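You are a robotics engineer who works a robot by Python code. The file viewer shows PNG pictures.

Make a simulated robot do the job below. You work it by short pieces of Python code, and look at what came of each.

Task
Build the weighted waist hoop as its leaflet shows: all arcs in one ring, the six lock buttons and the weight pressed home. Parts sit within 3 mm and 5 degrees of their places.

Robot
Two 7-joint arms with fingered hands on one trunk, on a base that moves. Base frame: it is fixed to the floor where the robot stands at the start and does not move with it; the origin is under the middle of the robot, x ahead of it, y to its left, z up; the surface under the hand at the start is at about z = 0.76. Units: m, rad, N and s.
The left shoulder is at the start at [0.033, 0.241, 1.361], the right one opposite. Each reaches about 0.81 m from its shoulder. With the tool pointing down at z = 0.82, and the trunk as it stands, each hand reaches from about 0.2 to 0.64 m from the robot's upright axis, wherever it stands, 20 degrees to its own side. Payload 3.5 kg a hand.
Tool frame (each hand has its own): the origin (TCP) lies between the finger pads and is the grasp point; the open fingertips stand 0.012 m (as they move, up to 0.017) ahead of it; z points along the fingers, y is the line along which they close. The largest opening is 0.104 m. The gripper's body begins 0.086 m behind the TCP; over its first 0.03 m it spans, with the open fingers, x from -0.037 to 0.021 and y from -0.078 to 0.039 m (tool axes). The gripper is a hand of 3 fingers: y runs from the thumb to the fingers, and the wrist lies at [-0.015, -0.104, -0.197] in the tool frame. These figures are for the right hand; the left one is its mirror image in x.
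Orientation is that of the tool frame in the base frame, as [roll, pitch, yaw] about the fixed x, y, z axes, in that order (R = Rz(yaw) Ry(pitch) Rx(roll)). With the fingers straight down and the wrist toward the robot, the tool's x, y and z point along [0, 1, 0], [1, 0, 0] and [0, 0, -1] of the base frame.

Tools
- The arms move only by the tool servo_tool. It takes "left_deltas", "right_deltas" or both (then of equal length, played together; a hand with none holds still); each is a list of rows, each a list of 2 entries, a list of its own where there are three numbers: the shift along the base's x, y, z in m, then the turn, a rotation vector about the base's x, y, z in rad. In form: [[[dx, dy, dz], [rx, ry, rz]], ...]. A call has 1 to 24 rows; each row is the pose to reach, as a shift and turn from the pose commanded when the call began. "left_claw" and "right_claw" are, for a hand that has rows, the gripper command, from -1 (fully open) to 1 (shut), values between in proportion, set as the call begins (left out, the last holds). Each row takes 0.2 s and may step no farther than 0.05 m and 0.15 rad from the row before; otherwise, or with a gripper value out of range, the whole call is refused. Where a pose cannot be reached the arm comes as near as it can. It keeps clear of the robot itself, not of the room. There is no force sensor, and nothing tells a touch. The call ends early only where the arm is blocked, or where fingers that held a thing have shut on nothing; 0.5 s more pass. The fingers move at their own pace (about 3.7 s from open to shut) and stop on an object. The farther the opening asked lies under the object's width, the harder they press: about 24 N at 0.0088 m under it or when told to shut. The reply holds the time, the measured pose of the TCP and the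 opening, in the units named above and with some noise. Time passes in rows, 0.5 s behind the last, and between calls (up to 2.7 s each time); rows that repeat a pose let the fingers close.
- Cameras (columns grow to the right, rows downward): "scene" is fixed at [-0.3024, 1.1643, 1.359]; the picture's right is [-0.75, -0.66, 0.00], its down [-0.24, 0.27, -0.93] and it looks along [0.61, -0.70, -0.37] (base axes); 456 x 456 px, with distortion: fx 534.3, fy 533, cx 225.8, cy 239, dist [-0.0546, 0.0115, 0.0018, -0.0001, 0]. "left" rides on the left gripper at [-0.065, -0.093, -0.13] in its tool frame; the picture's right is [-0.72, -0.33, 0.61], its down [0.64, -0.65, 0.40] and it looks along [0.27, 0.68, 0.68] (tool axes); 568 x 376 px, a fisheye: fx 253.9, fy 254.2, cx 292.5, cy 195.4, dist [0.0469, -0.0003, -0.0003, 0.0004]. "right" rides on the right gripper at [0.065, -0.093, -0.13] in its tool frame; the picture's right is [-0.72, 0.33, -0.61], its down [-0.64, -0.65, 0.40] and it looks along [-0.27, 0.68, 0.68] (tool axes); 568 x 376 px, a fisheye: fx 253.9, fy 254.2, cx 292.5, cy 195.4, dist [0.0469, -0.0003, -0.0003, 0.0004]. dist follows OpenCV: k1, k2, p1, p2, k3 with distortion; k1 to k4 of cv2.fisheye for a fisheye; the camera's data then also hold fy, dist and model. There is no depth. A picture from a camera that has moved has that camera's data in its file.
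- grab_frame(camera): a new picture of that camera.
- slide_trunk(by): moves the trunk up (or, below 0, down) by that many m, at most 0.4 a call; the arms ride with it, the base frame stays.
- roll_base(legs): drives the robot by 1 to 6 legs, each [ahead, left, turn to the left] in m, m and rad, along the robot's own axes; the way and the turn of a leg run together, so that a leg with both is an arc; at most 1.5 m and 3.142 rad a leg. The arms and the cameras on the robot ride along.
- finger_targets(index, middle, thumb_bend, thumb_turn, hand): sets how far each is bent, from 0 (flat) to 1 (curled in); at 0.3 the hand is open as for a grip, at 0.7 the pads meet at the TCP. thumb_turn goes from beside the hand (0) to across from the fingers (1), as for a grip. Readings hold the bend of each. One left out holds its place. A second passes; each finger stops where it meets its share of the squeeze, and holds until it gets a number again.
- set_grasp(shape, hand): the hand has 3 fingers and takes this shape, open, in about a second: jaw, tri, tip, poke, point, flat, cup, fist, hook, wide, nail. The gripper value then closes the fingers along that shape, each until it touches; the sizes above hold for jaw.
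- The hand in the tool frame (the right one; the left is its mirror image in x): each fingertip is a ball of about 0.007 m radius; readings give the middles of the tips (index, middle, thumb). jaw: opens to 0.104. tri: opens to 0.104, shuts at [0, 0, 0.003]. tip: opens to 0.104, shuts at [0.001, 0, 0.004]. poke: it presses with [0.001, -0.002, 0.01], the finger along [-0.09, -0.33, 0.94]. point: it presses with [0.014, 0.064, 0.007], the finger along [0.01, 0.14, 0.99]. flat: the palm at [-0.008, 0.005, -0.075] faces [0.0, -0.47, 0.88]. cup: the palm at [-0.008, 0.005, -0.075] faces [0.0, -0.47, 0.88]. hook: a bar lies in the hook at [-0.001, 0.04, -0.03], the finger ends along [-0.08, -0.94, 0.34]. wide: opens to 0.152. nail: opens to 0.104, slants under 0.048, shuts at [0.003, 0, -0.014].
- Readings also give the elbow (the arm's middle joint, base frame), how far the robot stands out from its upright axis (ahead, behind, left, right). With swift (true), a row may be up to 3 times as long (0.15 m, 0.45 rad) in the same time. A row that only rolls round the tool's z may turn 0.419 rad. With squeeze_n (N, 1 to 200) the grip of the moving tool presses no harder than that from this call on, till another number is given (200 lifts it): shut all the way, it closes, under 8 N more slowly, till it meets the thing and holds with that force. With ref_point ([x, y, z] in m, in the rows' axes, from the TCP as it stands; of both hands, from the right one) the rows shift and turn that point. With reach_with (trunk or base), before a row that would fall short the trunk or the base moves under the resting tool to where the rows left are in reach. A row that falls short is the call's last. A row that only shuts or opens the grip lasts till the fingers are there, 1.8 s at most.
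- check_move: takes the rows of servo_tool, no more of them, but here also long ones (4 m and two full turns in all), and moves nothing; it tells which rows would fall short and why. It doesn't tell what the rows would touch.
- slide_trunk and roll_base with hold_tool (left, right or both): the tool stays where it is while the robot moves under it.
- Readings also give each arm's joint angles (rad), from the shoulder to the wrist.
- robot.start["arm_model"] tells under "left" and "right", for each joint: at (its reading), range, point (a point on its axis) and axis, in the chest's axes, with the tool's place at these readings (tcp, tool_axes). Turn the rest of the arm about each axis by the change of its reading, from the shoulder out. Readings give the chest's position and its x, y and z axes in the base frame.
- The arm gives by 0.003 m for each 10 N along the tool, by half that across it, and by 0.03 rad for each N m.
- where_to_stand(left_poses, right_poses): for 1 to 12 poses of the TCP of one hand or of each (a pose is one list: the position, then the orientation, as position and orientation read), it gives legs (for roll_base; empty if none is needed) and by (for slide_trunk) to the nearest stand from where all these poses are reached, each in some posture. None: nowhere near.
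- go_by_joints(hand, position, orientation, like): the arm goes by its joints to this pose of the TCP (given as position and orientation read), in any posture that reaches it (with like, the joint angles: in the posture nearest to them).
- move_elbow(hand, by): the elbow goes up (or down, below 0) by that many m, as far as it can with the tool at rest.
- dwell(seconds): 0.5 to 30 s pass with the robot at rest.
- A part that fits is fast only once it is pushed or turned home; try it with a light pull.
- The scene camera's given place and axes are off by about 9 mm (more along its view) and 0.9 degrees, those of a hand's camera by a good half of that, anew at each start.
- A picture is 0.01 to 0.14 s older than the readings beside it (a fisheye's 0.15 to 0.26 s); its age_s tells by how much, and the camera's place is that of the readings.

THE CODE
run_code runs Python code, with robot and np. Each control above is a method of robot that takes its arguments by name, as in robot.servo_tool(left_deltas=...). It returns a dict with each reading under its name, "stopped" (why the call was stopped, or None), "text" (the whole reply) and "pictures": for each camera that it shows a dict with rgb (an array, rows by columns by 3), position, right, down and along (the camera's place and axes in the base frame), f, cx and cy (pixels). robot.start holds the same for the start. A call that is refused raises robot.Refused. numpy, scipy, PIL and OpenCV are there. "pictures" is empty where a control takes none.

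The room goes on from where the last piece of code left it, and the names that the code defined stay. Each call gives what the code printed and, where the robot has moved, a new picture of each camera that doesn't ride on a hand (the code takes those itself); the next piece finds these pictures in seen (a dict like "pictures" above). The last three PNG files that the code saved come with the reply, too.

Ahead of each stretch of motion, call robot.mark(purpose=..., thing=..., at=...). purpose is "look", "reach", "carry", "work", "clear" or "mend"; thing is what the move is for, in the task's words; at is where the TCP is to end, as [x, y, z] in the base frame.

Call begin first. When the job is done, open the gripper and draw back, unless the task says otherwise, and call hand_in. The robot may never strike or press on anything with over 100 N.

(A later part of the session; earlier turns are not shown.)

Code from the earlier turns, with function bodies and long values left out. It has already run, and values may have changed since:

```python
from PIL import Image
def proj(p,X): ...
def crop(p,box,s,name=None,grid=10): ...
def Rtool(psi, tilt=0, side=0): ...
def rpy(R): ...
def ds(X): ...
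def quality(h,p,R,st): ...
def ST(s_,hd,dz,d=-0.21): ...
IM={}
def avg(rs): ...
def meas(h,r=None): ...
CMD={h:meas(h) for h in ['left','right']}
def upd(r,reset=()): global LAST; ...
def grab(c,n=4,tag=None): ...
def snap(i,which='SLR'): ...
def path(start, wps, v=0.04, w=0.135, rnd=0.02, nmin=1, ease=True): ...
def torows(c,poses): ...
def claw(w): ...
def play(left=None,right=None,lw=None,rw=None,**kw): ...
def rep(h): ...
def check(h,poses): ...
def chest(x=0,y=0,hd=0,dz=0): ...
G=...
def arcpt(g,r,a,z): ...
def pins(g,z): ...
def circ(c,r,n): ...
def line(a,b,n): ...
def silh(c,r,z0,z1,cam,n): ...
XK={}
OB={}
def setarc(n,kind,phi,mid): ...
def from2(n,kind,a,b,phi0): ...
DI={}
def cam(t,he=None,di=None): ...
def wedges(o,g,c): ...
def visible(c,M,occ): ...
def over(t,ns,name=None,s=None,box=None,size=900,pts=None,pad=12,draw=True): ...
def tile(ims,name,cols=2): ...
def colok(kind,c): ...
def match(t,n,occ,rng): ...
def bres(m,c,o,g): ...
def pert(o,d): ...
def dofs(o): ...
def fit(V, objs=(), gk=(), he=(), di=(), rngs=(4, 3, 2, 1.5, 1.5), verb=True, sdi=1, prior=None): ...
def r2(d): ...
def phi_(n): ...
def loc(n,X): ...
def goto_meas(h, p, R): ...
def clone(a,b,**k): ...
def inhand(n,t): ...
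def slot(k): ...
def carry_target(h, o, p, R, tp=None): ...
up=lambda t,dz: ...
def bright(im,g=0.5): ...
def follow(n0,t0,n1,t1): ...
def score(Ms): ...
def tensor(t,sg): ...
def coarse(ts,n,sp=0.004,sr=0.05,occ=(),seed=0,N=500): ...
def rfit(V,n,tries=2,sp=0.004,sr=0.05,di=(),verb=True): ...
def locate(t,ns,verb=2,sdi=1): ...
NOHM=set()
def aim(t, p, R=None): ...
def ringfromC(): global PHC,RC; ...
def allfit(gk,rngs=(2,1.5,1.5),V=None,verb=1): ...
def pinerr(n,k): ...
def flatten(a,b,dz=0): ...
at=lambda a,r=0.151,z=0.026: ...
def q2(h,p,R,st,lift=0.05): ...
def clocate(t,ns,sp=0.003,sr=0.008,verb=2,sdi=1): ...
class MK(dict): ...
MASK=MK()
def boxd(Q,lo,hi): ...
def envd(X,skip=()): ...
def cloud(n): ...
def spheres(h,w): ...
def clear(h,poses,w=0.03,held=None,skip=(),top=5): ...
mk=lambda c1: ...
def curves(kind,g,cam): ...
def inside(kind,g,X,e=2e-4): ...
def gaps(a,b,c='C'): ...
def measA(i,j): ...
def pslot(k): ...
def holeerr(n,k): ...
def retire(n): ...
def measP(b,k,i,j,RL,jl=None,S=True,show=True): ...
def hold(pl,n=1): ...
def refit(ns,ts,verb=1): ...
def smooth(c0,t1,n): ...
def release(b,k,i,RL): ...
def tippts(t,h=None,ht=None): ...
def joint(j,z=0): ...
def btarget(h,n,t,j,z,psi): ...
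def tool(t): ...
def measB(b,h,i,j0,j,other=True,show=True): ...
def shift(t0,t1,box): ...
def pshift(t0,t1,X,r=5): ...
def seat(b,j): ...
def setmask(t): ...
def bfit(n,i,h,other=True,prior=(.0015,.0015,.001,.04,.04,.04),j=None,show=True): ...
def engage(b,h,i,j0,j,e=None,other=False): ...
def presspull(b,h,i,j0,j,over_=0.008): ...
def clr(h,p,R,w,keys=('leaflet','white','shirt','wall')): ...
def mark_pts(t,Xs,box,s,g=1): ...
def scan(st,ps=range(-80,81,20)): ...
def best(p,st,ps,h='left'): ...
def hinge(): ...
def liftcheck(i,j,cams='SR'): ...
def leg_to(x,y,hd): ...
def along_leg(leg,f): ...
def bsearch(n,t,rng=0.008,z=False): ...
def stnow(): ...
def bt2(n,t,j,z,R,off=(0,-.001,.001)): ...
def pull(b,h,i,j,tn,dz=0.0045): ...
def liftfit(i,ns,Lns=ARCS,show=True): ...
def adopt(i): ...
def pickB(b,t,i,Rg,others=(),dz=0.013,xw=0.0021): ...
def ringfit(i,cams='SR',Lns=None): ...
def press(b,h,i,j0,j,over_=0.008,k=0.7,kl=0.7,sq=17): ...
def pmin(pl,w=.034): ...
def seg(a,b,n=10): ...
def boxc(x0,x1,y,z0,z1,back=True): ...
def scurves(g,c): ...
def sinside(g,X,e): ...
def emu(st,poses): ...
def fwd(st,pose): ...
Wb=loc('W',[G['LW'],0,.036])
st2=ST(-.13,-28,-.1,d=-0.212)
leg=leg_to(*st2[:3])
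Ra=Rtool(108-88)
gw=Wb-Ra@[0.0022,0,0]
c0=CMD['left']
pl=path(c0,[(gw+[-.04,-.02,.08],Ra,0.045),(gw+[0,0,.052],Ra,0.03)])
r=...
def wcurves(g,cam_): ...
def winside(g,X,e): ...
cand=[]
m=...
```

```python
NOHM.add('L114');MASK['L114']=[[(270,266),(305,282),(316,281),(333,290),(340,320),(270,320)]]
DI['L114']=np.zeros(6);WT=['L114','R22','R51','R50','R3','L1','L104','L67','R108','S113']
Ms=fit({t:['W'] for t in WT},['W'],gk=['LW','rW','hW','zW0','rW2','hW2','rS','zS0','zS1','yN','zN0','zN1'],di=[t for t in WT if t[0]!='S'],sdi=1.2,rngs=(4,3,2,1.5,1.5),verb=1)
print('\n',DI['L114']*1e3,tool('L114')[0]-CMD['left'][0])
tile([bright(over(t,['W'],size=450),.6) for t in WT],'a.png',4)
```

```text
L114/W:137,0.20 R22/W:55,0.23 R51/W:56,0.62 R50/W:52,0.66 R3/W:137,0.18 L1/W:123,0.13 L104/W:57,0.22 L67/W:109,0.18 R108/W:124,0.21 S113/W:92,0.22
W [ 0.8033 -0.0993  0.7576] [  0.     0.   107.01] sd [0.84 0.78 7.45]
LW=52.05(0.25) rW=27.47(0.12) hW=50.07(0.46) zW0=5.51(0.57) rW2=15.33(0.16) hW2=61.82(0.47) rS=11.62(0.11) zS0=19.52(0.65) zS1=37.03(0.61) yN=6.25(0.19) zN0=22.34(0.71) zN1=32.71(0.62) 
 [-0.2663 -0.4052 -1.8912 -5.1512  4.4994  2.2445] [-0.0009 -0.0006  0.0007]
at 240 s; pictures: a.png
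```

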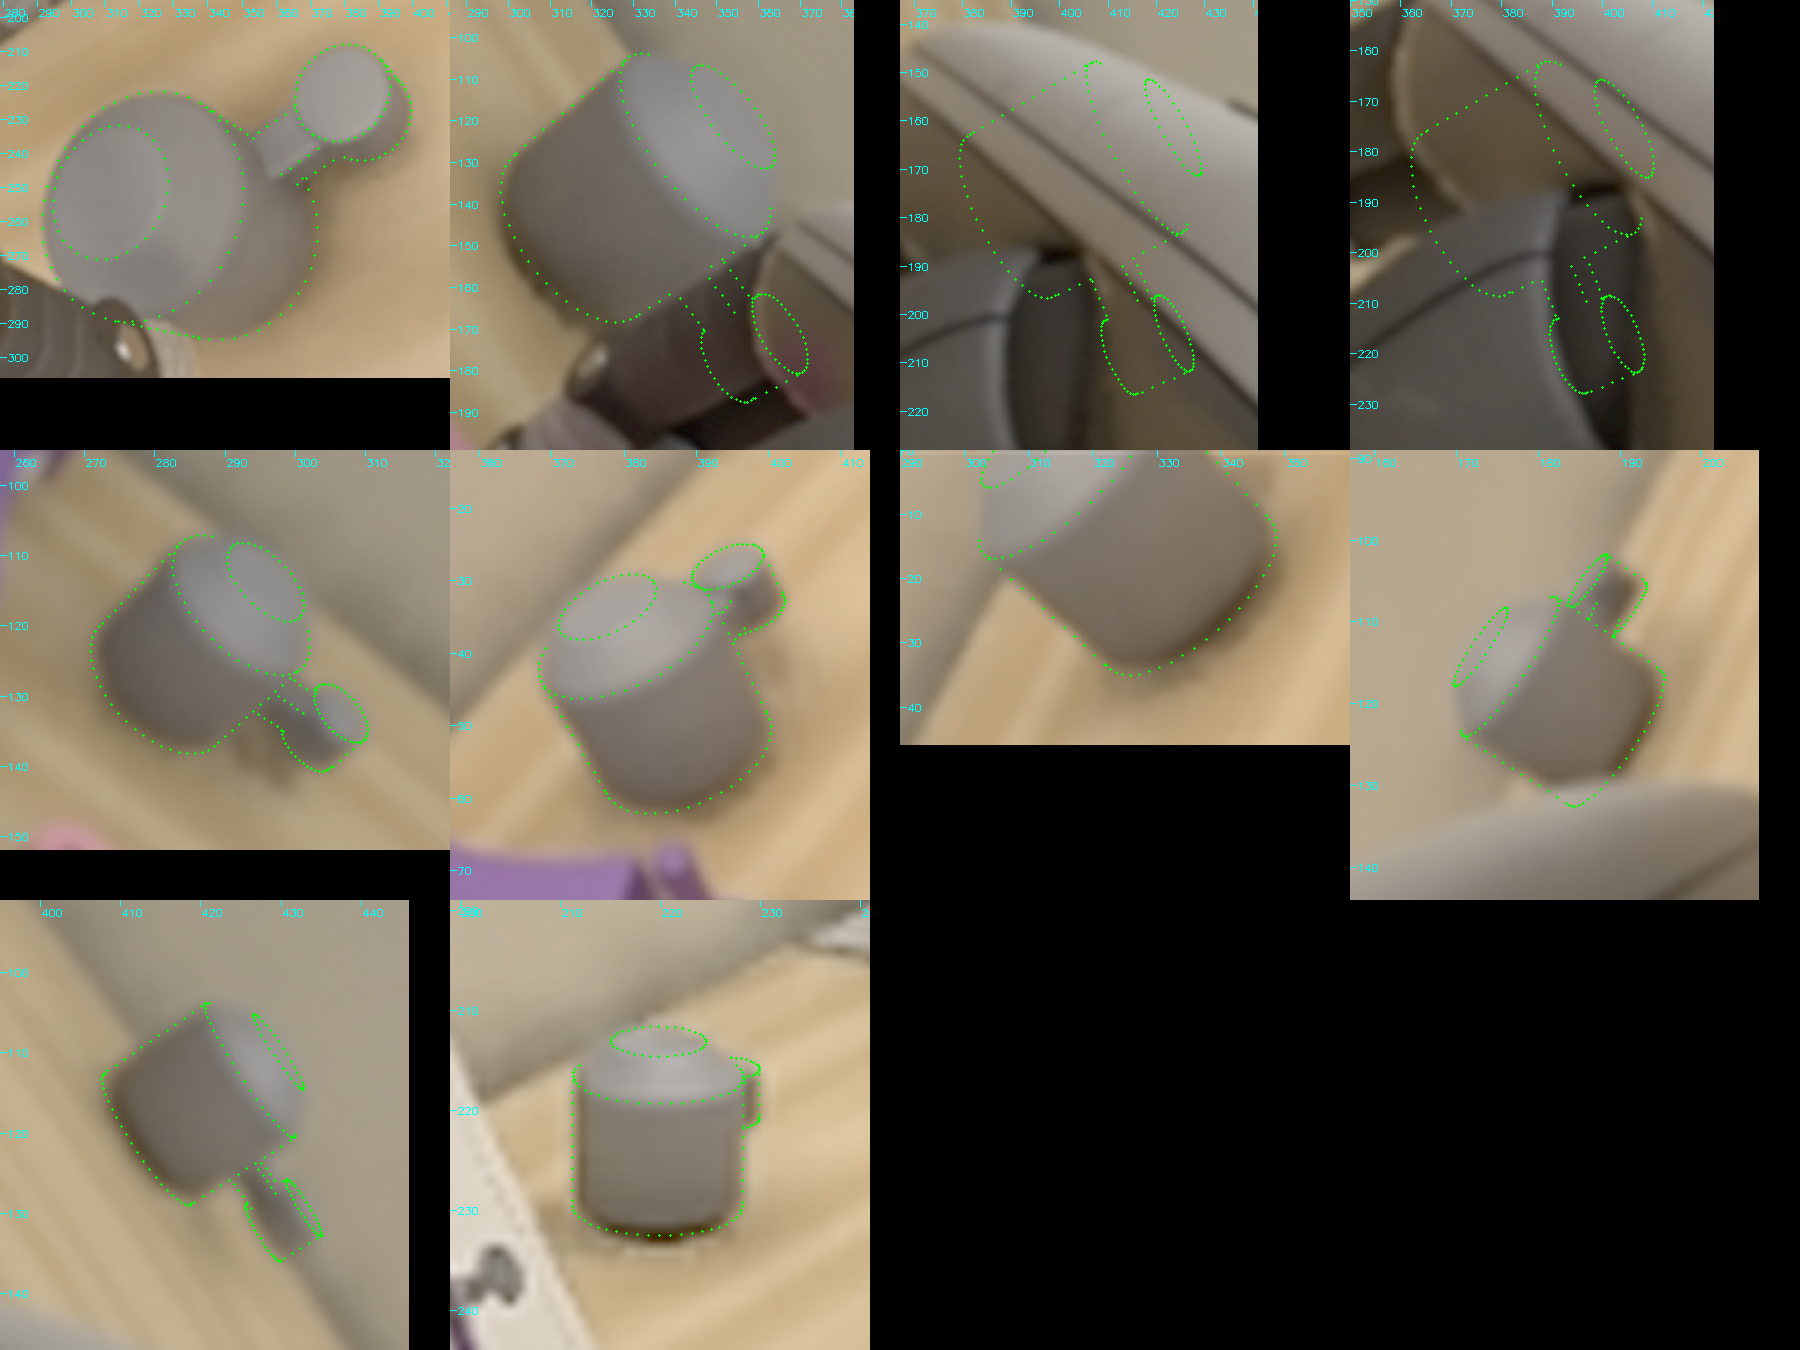

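```python
WT=['L114','R22','R3','L1','L104','L67','R108','S113'];WG=['LW','rW','hW','zW0','rW2','hW2','rS','zS0','zS1','yN','zN0','zN1']
fit({t:['W'] for t in WT},['W'],gk=WG,di=[t for t in WT if t[0]!='S'],sdi=1.2,rngs=(2,1.5,1.5),verb=0)
gw=loc('W',[G['LW'],0,.035])-Ra@[0.002,0,0];tg=aim('L114',gw,Ra)
r=play(left=hold(path(CMD['left'],[tg+(0.025,)])));grab('left',10,'L115')
r=play(left=[tg],lw=0,squeeze_n=18);print(r['left_fingertips'],r['left_width']);grab('left',10,'L116');snap(116,'S')
tile([bright(crop(IM[t],[230,150,410,330],4.5),.7) for t in('L115','L116')],'a.png')
```

```text
left t 241.5 p [ 0.788  -0.051   0.7923] err mm [-1.5 -0.1  0.1] mrad [-1.3 -2.2  0.1] w 0.0775 q [0.813, 0.342, -0.466, 0.764, -0.016, -1.028, 1.096] el [0.4456, 0.0518, 1.063] chest z 1.2624
left t 243.8 p [ 0.7881 -0.0511  0.7924] err mm [-1.4 -0.2  0.2] mrad [-1.3 -2.2  0.1] w 0.046 q [0.813, 0.342, -0.466, 0.764, -0.016, -1.028, 1.096] el [0.4456, 0.0518, 1.063] chest z 1.2624
[[-0.007, 0.0282, 0.0043], [0.0109, 0.0278, 0.0045], [0.0, -0.0341, 0.0023]] 0.046
at 244 s; pictures: scene, a.png
```

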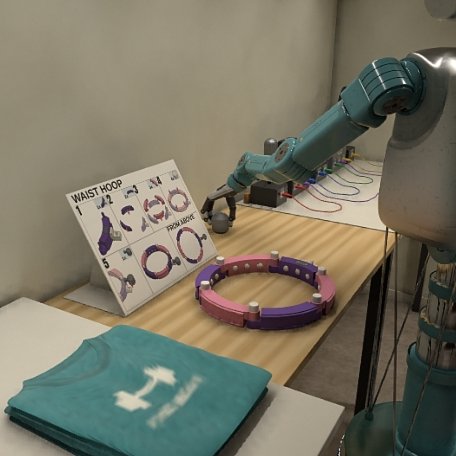

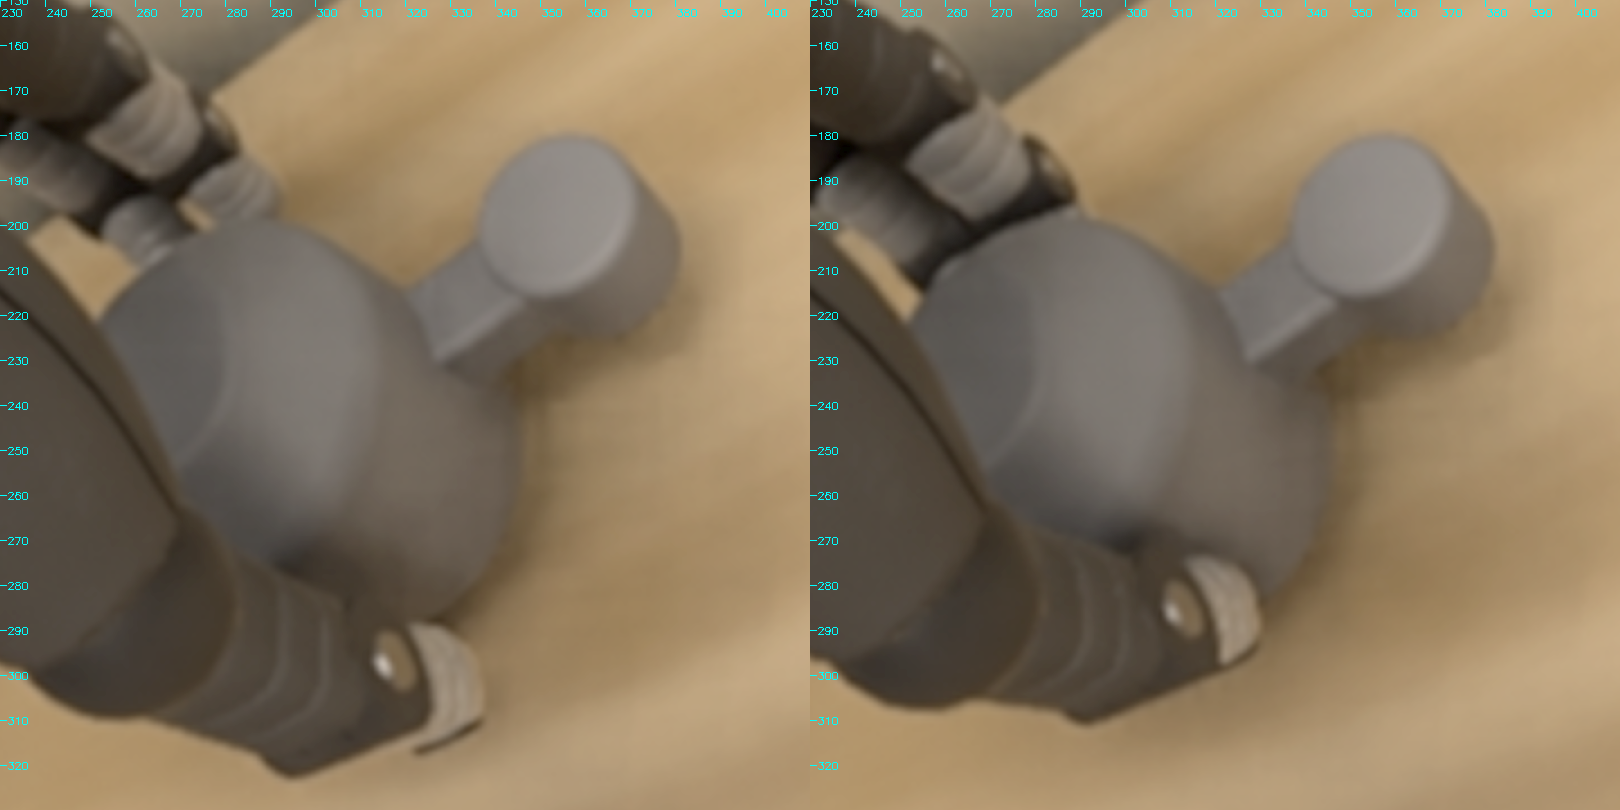

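```python
WM=[[(200,150),(228,195),(252,222),(262,244),(272,263),(300,271),(310,268),(325,274),(333,290),(325,305),(200,330)]]
for t in('L115','L116'):NOHM.add(t);MASK[t]=WM;DI[t]=DI['L114'].copy()
locate('L115',['W'],verb=0,sdi=1.2)
Ms=fit({t:['W'] for t in WT+['L115']},['W'],gk=WG,di=[t for t in WT+['L115'] if t[0]!='S'],sdi=1.1,rngs=(2,1.5,1.5),verb=1)
print('\n',DI['L114']*1e3,DI['L115']*1e3,tool('L115')[0]-CMD['left'][0])
DI['L116']=DI['L115'].copy();clone('W','W_116');fit({'L116':['W_116']},['W_116'],rngs=(2,1.5,1.5))
def wrep(n,t):
    a,B=inhand(n,t);print('socket mouth in hand',np.round((a+B@[0,0,G['zS0']])*1e3,1),'body',np.round((a+B@[G['LW'],0,.031])*1e3,1),'axes',np.round(B[:,0],3),np.round(B[:,2],3))
wrep('W_116','L116');tile([bright(over(t,[n],size=700),.6) for t,n in(('L115','W'),('L116','W_116'))],'a.png')
OB['W_116']['flat']=False;retire('W');ringfit(113,'S');clone('C','SL',kind='slider')
def wtarget(n,t,dz): 
    a,B=inhand(n,t);R=OB['C']['R']@B.T;return loc('SL',[G['xs'],0,dz])-R@a,R
t1=wtarget('W_116','L116',0.018);print(t1[0],np.degrees(rpy(t1[1])));c0=CMD['left']
Rm=Rtool(-80);mid=(c0[0]+t1[0])/2+[0,-.03,0];mid[2]=G['zT']+.08
pl=path(c0,[up(c0,0.025)+(0.02,),(mid,Rm),(t1[0]+[0.0,-0.012,0.025],t1[1]),t1+(0.014,)])
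m=clear('left',pl,w=.05,held=('W_116','L116')); r=check('left',pl); print(len(pl))
```

```text
L114/W:137,0.24 R22/W:54,0.17 R3/W:137,0.22 L1/W:125,0.15 L104/W:57,0.27 L67/W:111,0.19 R108/W:124,0.27 S113/W:95,0.17 L115/W:90,0.15
W [ 0.8022 -0.0986  0.7576] [  0.     0.   106.93] sd [0.71 0.68 6.62]
LW=51.76(0.21) rW=27.43(0.11) hW=50.10(0.43) zW0=4.54(0.53) rW2=15.32(0.15) hW2=61.99(0.44) rS=11.74(0.08) zS0=19.04(0.69) zS1=37.02(0.59) yN=6.89(0.10) zN0=23.34(0.78) zN1=33.78(0.55) 
 [-0.4195  0.4342 -2.0285 -5.612   4.5803  4.7878] [-0.4695 -1.1534  1.7282  1.6608 -1.4996 -2.0539] [ 0.0018  0.0005 -0.0004]
L116/W_116:91,0.20
W_116 [ 0.8021 -0.0992  0.7576] [  0.     0.   106.48] sd [0.07 0.07 3.18]
socket mouth in hand [-49.3  -6.7  15.5] body [ 2.3 -3.4  3.2] axes [ 0.998  0.062 -0.005] [-0.005  0.004 -1.   ]
S113/b1:43,0.23 S113/b6:46,0.33
A [0.5373 0.2846 0.7576] [ 0.    0.   27.36]
B [0.2758 0.2954 0.7576] [  0.     0.   147.96]
C [0.3987 0.0634 0.7576] [  0.     0.   -91.57]
P1 [0.5321 0.1351 0.7576] [  0.     0.   -31.88]
P2 [0.271  0.1437 0.7576] [   0.     0.  -151.7]
P3 [0.4087 0.3653 0.7576] [ 0.    0.   87.72]
b1 [0.4738 0.0816 0.7978] [0. 0. 0.]
b2 [0.324  0.086  0.7978] [0. 0. 0.]
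b6 [0.2531 0.2203 0.7978] [0. 0. 0.]
b3 [0.3325 0.3488 0.7978] [0. 0. 0.]
b4 [0.4833 0.3422 0.7978] [0. 0. 0.]
b5 [0.5538 0.2107 0.7978] [0. 0. 0.]
hinge angles [np.float64(-0.3), np.float64(-0.8), np.float64(0.4), np.float64(0.2), np.float64(0.3), np.float64(0.1)]
centre [0.4039 0.2145] radii [151.7 150.6 150.3 151.2 151.7 151. ]
[ 0.3925 -0.0312  0.8099] [179.7453   0.3111 -87.9892]
clearance [('C', (0.01, 30, 111)), ('wall', (0.052, 0, 5)), ('P1', (0.075, 30, 108)), ('P2', (0.075, 30, 114)), ('b1', (0.076, 24, 108))]
every row is in reach
left fingertips at the last pose, as now bent (base frame): [[0.364, -0.025, 0.806], [0.365, -0.042, 0.806], [0.427, -0.029, 0.806]]
31
at 244 s; pictures: scene, a.png
```

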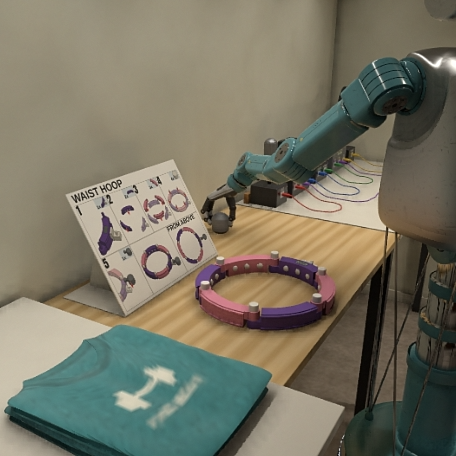

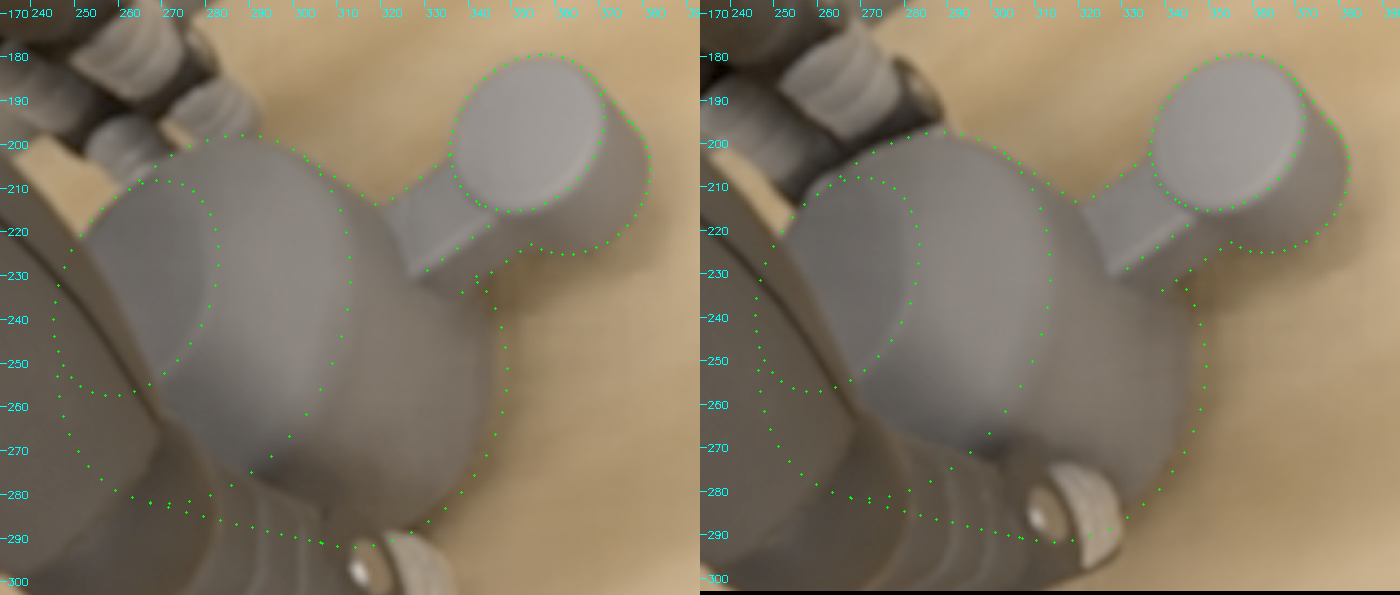

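```python
G.update(zW0=.009,rW2=.0135)
fit({t:['W_0'] for t in WT+['L115']},['W_0'],gk=[k for k in WG if k!='zW0'],di=[t for t in WT+['L115'] if t[0]!='S'],sdi=1.1,rngs=(2,1.5,1.5),verb=1)
print('\n',DI['L114']*1e3,DI['L115']*1e3)
DI['L116']=DI['L115'].copy();clone('W_0','W_116');fit({'L116':['W_116']},['W_116'],rngs=(2,1.5,1.5));wrep('W_116','L116');OB['W_116']['flat']=False
t1=wtarget('W_116','L116',0.018);t1=(t1[0],Rtool(np.degrees(np.arctan2(t1[1][1,1],t1[1][0,1]))))
pl=path(c0,[up(c0,0.025)+(0.02,),(mid,Rm),(t1[0]+[0.0,-0.012,0.025],t1[1]),t1+(0.014,)])
m=clear('left',pl,w=.05,held=('W_116','L116'));r=check('left',pl)
if 'every row is in reach' in r['text'] and m>0.005:
    robot.mark(purpose='carry',thing='weight',at=up(t1,-0.018)[0].tolist())
    r=play(left=hold(pl));print(r['left_fingertips']);grab('left',10,'L117');snap(117,'S')
    Image.fromarray(IM['L117']['rgb']).resize((1136,752),Image.LANCZOS).save('a.png');crop(IM['S117'],[270,200,360,290],9,'b.png')
```

```text
L114/W_0:136,0.22 R22/W_0:63,0.31 R3/W_0:132,0.19 L1/W_0:127,0.15 L104/W_0:51,0.32 L67/W_0:111,0.26 R108/W_0:121,0.27 S113/W_0:91,0.16 L115/W_0:99,0.17
W_0 [ 0.8023 -0.0986  0.7576] [  0.     0.   107.05] sd [0.66 0.62 6.65]
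LW=51.82(0.19) rW=27.59(0.11) hW=50.27(0.22) rW2=14.83(0.16) hW2=62.68(0.27) rS=11.73(0.08) zS0=19.43(0.55) zS1=37.35(0.47) yN=6.87(0.10) zN0=23.77(0.67) zN1=34.17(0.38) 
 [-0.096   0.8268 -2.0724 -2.9709  1.9654  4.2458] [-0.4445 -1.3319  1.9846  1.732  -2.4602 -2.7659]
L116/W_116:98,0.20
W_116 [ 0.8021 -0.0992  0.7576] [  0.     0.   106.52] sd [0.07 0.07 2.94]
socket mouth in hand [-49.3  -7.   15. ] body [ 2.4 -3.7  3.2] axes [ 0.998  0.063 -0.005] [-0.005  0.005 -1.   ]
clearance [('C', (0.01, 30, 111)), ('wall', (0.052, 0, 5)), ('P1', (0.075, 30, 108)), ('P2', (0.075, 30, 114)), ('b1', (0.076, 24, 108))]
every row is in reach
left fingertips at the last pose, as now bent (base frame): [[0.364, -0.025, 0.806], [0.364, -0.042, 0.806], [0.427, -0.029, 0.806]]
left t 250.7 p [ 0.3923 -0.0317  0.8089] err mm [ 0.  -0.5 -0.9] mrad [ 3.  -0.5  0.6] w 0.0446 q [0.546, 0.883, -1.03, 1.854, 1.48, -1.538, -1.845] el [0.4132, 0.2132, 1.0792] chest z 1.2621
[[-0.007, 0.0282, 0.0043], [0.0109, 0.0278, 0.0045], [0.0, -0.0341, 0.0023]]
at 251 s; pictures: scene, a.png, b.png
```

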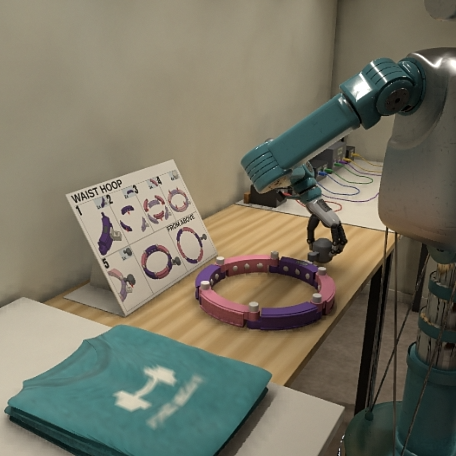

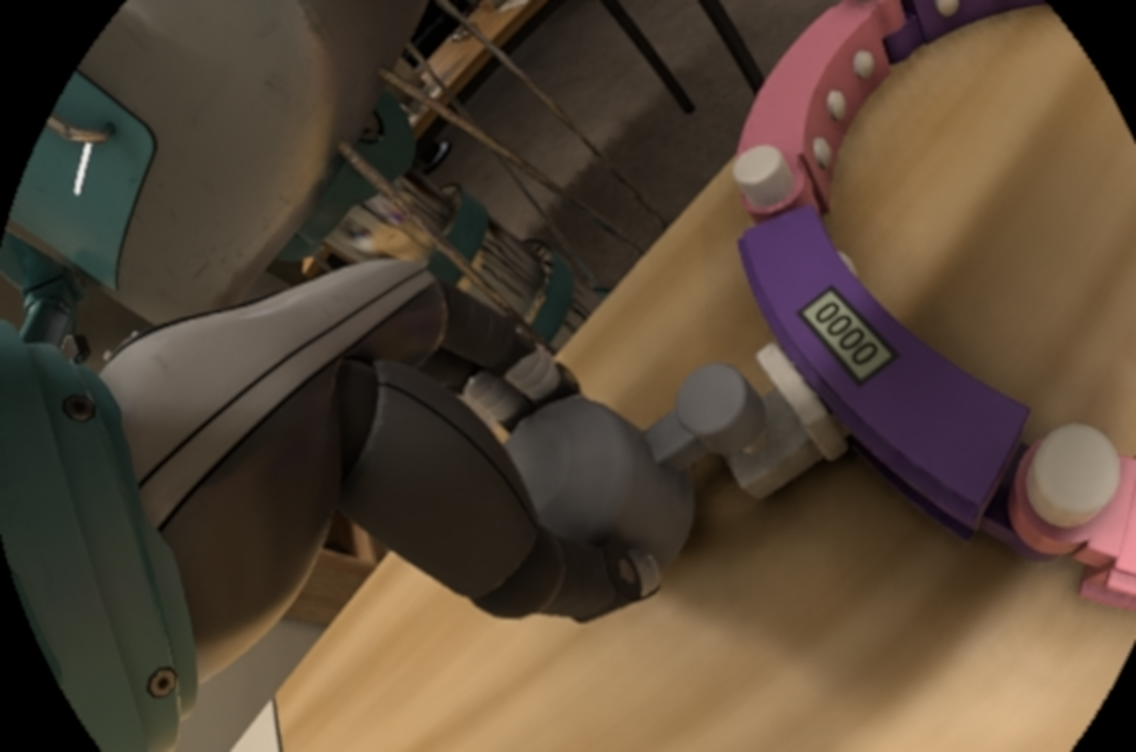

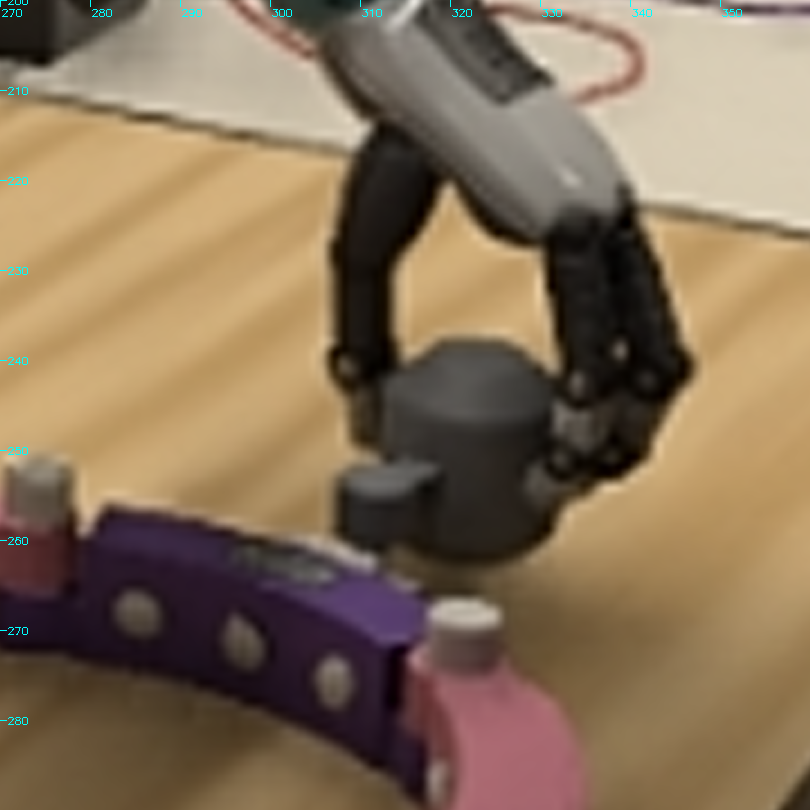

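```python
NEAR=['C','SL','P1','P2','b1','b2','B']
def measW(i,j0,show=True,scene=True,mask=WM,prior=(.0008,.0008,.0008,.02,.02,.03)):
    t='L%d'%i;n='W_%d'%i;NOHM.add(t);MASK[t]=mask
    if 'L%d'%j0 in DI and j0>116:DI[t]=DI['L%d'%j0].copy()
    clocate(t,[k for k in NEAR if k!='SL'],sp=.002,sr=.005,verb=0,sdi=2);follow('W_%d'%j0,'L%d'%j0,n,t)
    V={t:NEAR+[n]}
    fit(V,[n],di=[t],sdi=2,rngs=(2.5,2,1.5),verb=0,prior=[.003]*3+[.05]*3);follow('W_%d'%j0,'L%d'%j0,n,t);fit(V,[n],rngs=(2.5,2,1.5),verb=0,prior=prior)
    def rp(s):
        R=OB['SL']['R'];print(s,'mouth-seat (radial,tangent,z)',np.round(R.T@(loc(n,[0,0,G['zS0']])-loc('SL',[G['xs'],0,G['zS0']]))*1e3,2),'top',np.round(R.T@(loc(n,[0,0,G['zS1']])-loc('SL',[G['xs'],0,G['zS1']]))*1e3,2),'rpy',np.round(np.degrees(rpy(R.T@OB[n]['R'])),2))
    rp('hand cam');wrep(n,t);print('true-meas',np.round((tool(t)[0]-IM[t]['st']['left_position'])*1e3,1))
    if scene:
        clone(n,n+'h');V['S%d'%i]=['C','SL',n];fit(V,[n],rngs=(2,1.5),verb=0,prior=prior);rp('with scene')
    if show:tile([bright(over(t,['SL',n],box=[310,160,440,260],s=6.5,draw=d),.6) for d in(1,0)]+([bright(over('S%d'%i,['C','SL',n],box=[285,232,345,275],s=14,draw=d),.6) for d in(1,0)] if scene else []),'a.png')
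measW(117,116)
```

```text
hand cam mouth-seat (radial,tangent,z) [ 0.49 -0.59 19.19] top [ 0.46 -0.98 19.18] rpy [ 1.24 -0.09 -0.4 ]
socket mouth in hand [-48.9  -7.6  15.8] body [ 2.7 -3.7  3.8] axes [ 0.997  0.072 -0.008] [-0.009  0.019 -1.   ]
true-meas [-1.3  0.4  2.8]
with scene mouth-seat (radial,tangent,z) [ 0.62 -0.98 18.46] top [ 0.57 -1.42 18.45] rpy [ 1.38 -0.15 -0.42]
at 251 s; pictures: a.png
```

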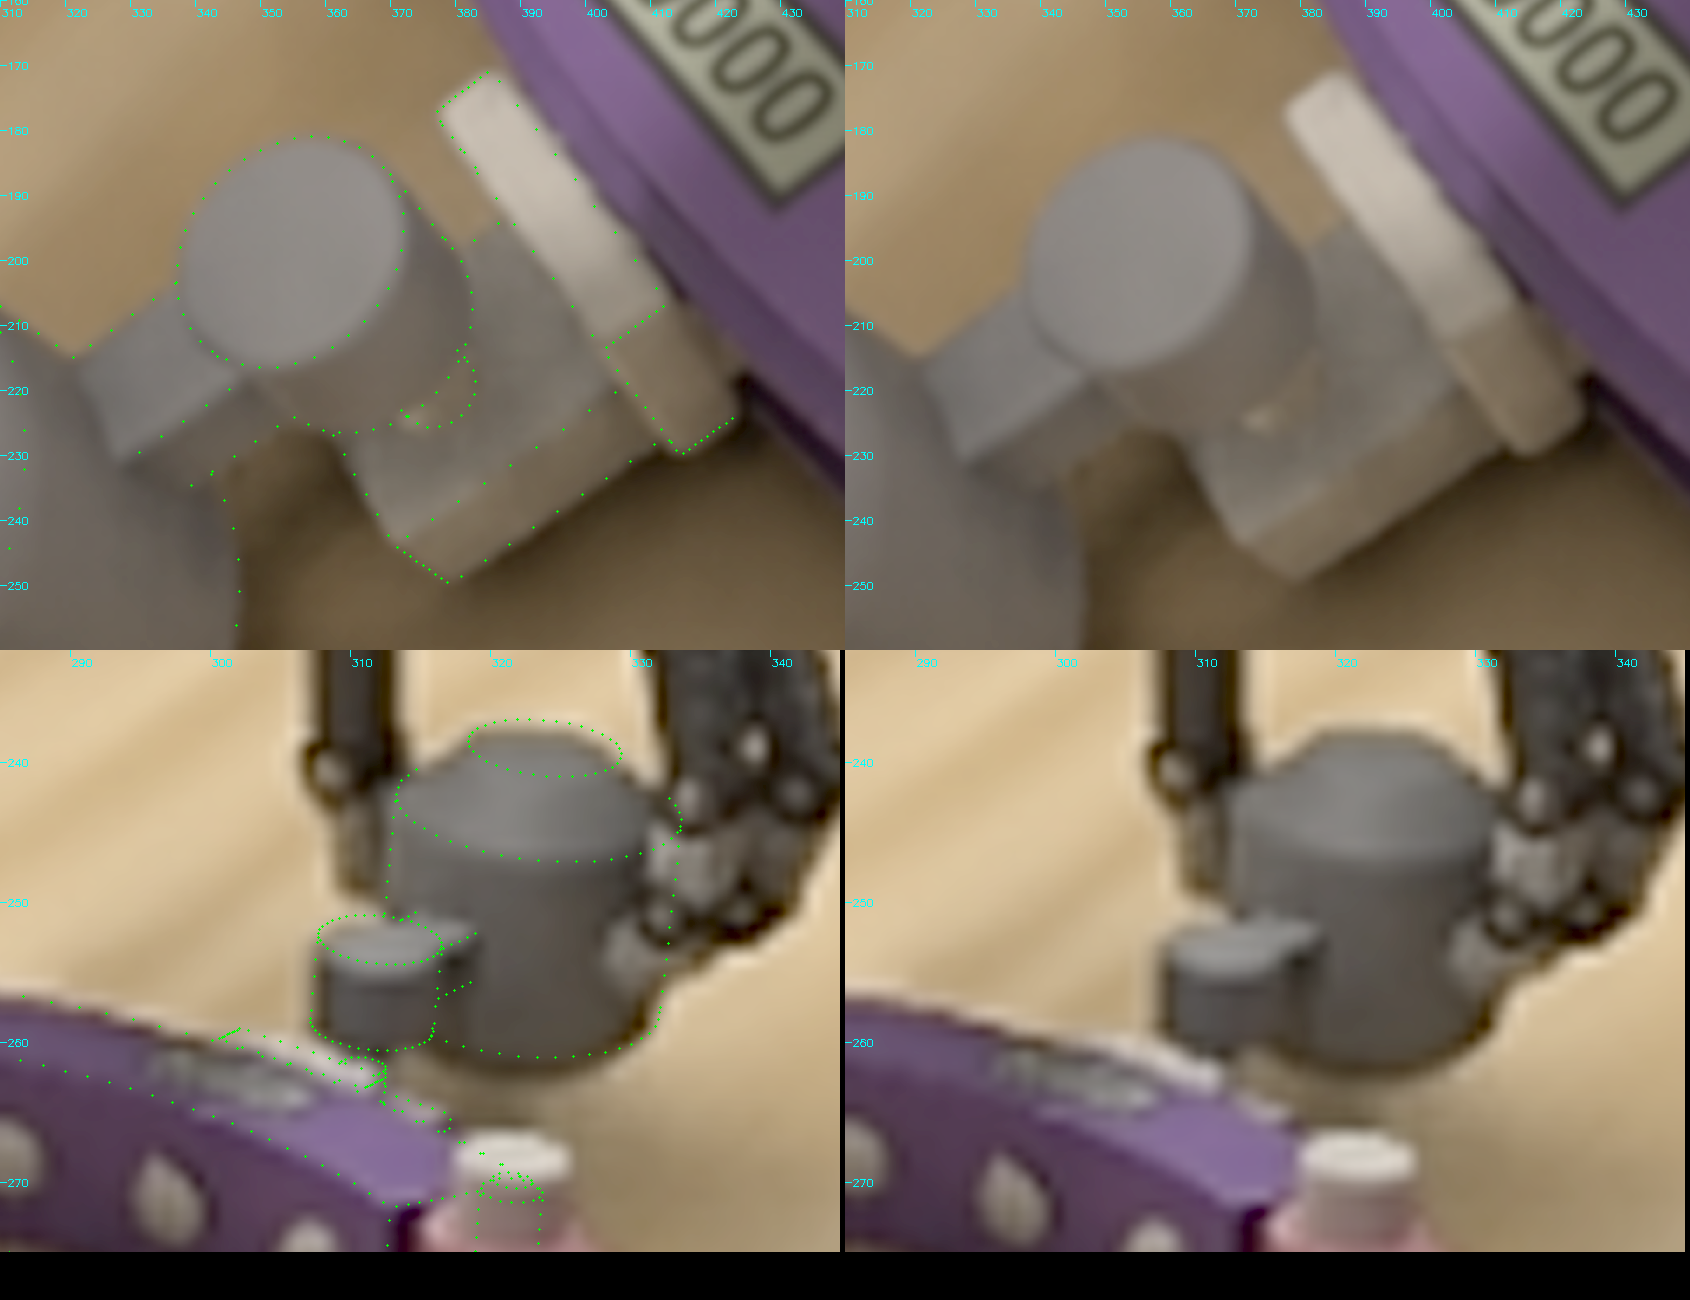

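```python
RS=OB['SL']['R'];c0=CMD['left'];t1=(c0[0]+RS@[-0.0005,0.0012,-0.003],c0[1]);t2=up(t1,-0.0095)
r=play(left=hold(path(c0,[t1+(0.004,),t2+(0.004,)])));print(r['left_fingertips']);grab('left',10,'L118');snap(118,'S')
clone('W_117h','W_117');measW(118,117)
```

```text
left t 252.2 p [ 0.3926 -0.0293  0.7966] err mm [-0.9  1.4 -0.7] mrad [ 3.  -0.5  1.6] w 0.0446 q [0.538, 0.867, -1.038, 1.812, 1.464, -1.524, -1.873] el [0.4118, 0.2126, 1.0754] chest z 1.262
[[-0.007, 0.0282, 0.0043], [0.0109, 0.0278, 0.0045], [0.0014, -0.035, 0.0033]]
hand cam mouth-seat (radial,tangent,z) [-0.53 -0.9   7.25] top [ 0.36 -1.58  7.21] rpy [2.25 2.82 1.2 ]
socket mouth in hand [-49.   -6.3  13.7] body [ 3.1 -3.5  4.2] axes [0.998 0.046 0.04 ] [ 0.038  0.036 -0.999]
true-meas [-0.5 -1.1  0.9]
with scene mouth-seat (radial,tangent,z) [-0.61 -0.79  8.12] top [ 0.75 -1.42  8.05] rpy [2.07 4.33 0.71]
at 252 s; pictures: scene, a.png
```

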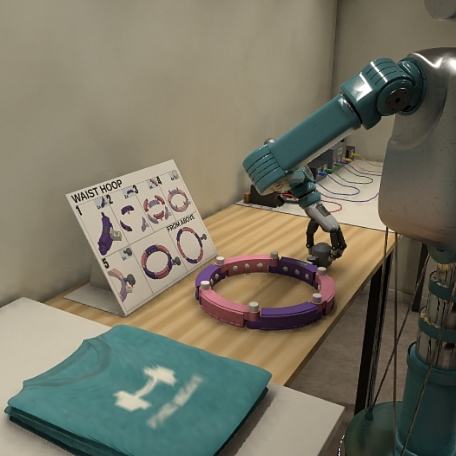

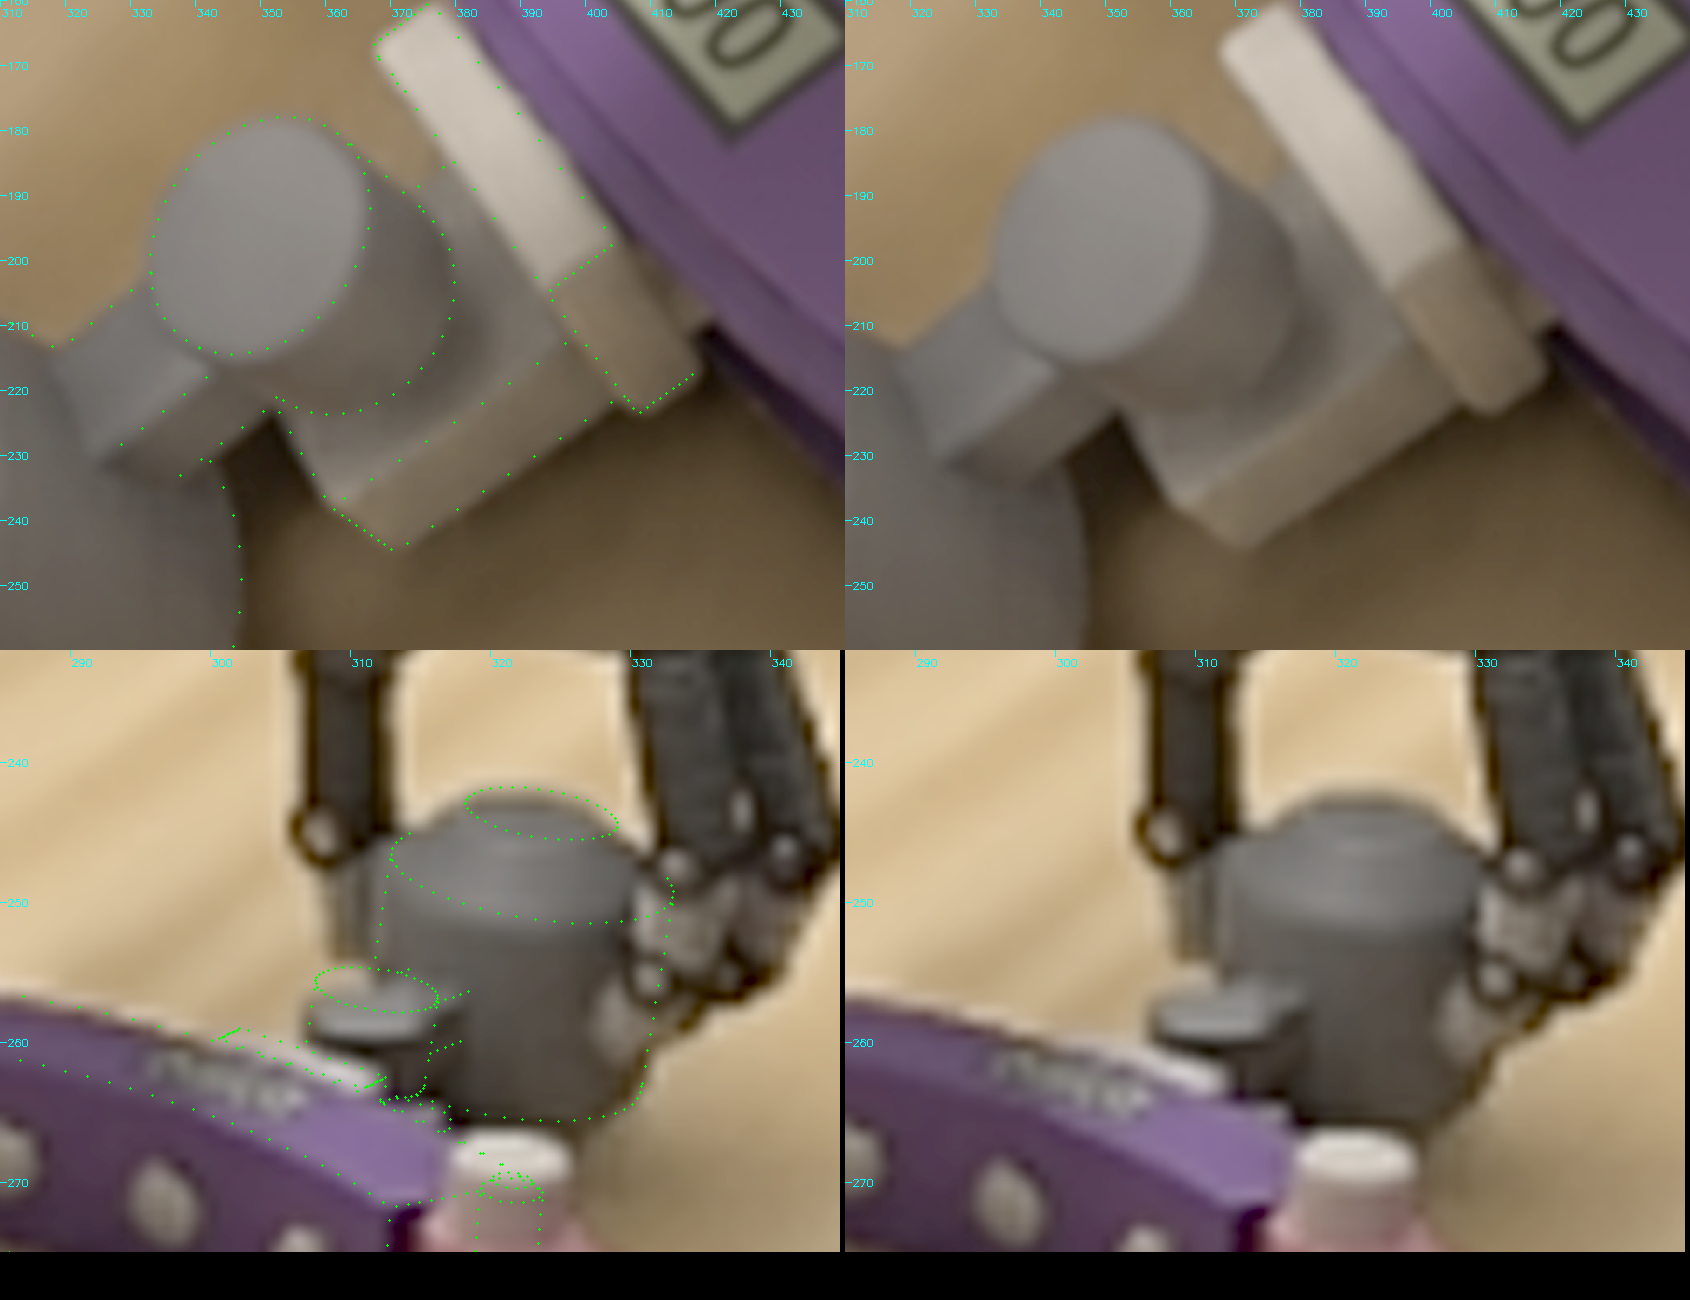

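```python
print('socket',shift('S117','S118',[306,251,317,257]),'bodytop',shift('S117','S118',[316,236,329,244]),'thumb',shift('S117','S118',[305,232,314,246]),'clamp',shift('S117','S118',[296,259,306,266]))
c=cam('S118');X=loc('SL',[G['xs'],0,.04]);print([np.round(proj(c,X+RS@d*1e-3)-proj(c,X),3) for d in np.eye(3)])
c=cam('L118');print([np.round(proj(c,X+RS@d*1e-3)-proj(c,X),3) for d in np.eye(3)])
grab('scene',16,'S118')
tile([bright(crop(IM[t],[298,234,338,272],22,grid=5),.6) for t in('S117','S118')],'a.png')
tile([bright(crop(IM[t],[240,165,400,305],5.5),.6) for t in('L117','L118')],'b.png')
```

```text
socket [-4.52  2.04] bodytop [ 0.76 -1.13] thumb [-0.7   4.43] clamp [-0.54  0.05]
[array([ 0.212, -0.104]), array([-0.31 , -0.102]), array([ 0.026, -0.342])]
[array([-1.318,  0.967]), array([0.709, 1.183]), array([-0.691, -0.648])]
at 252 s; pictures: a.png, b.png
```

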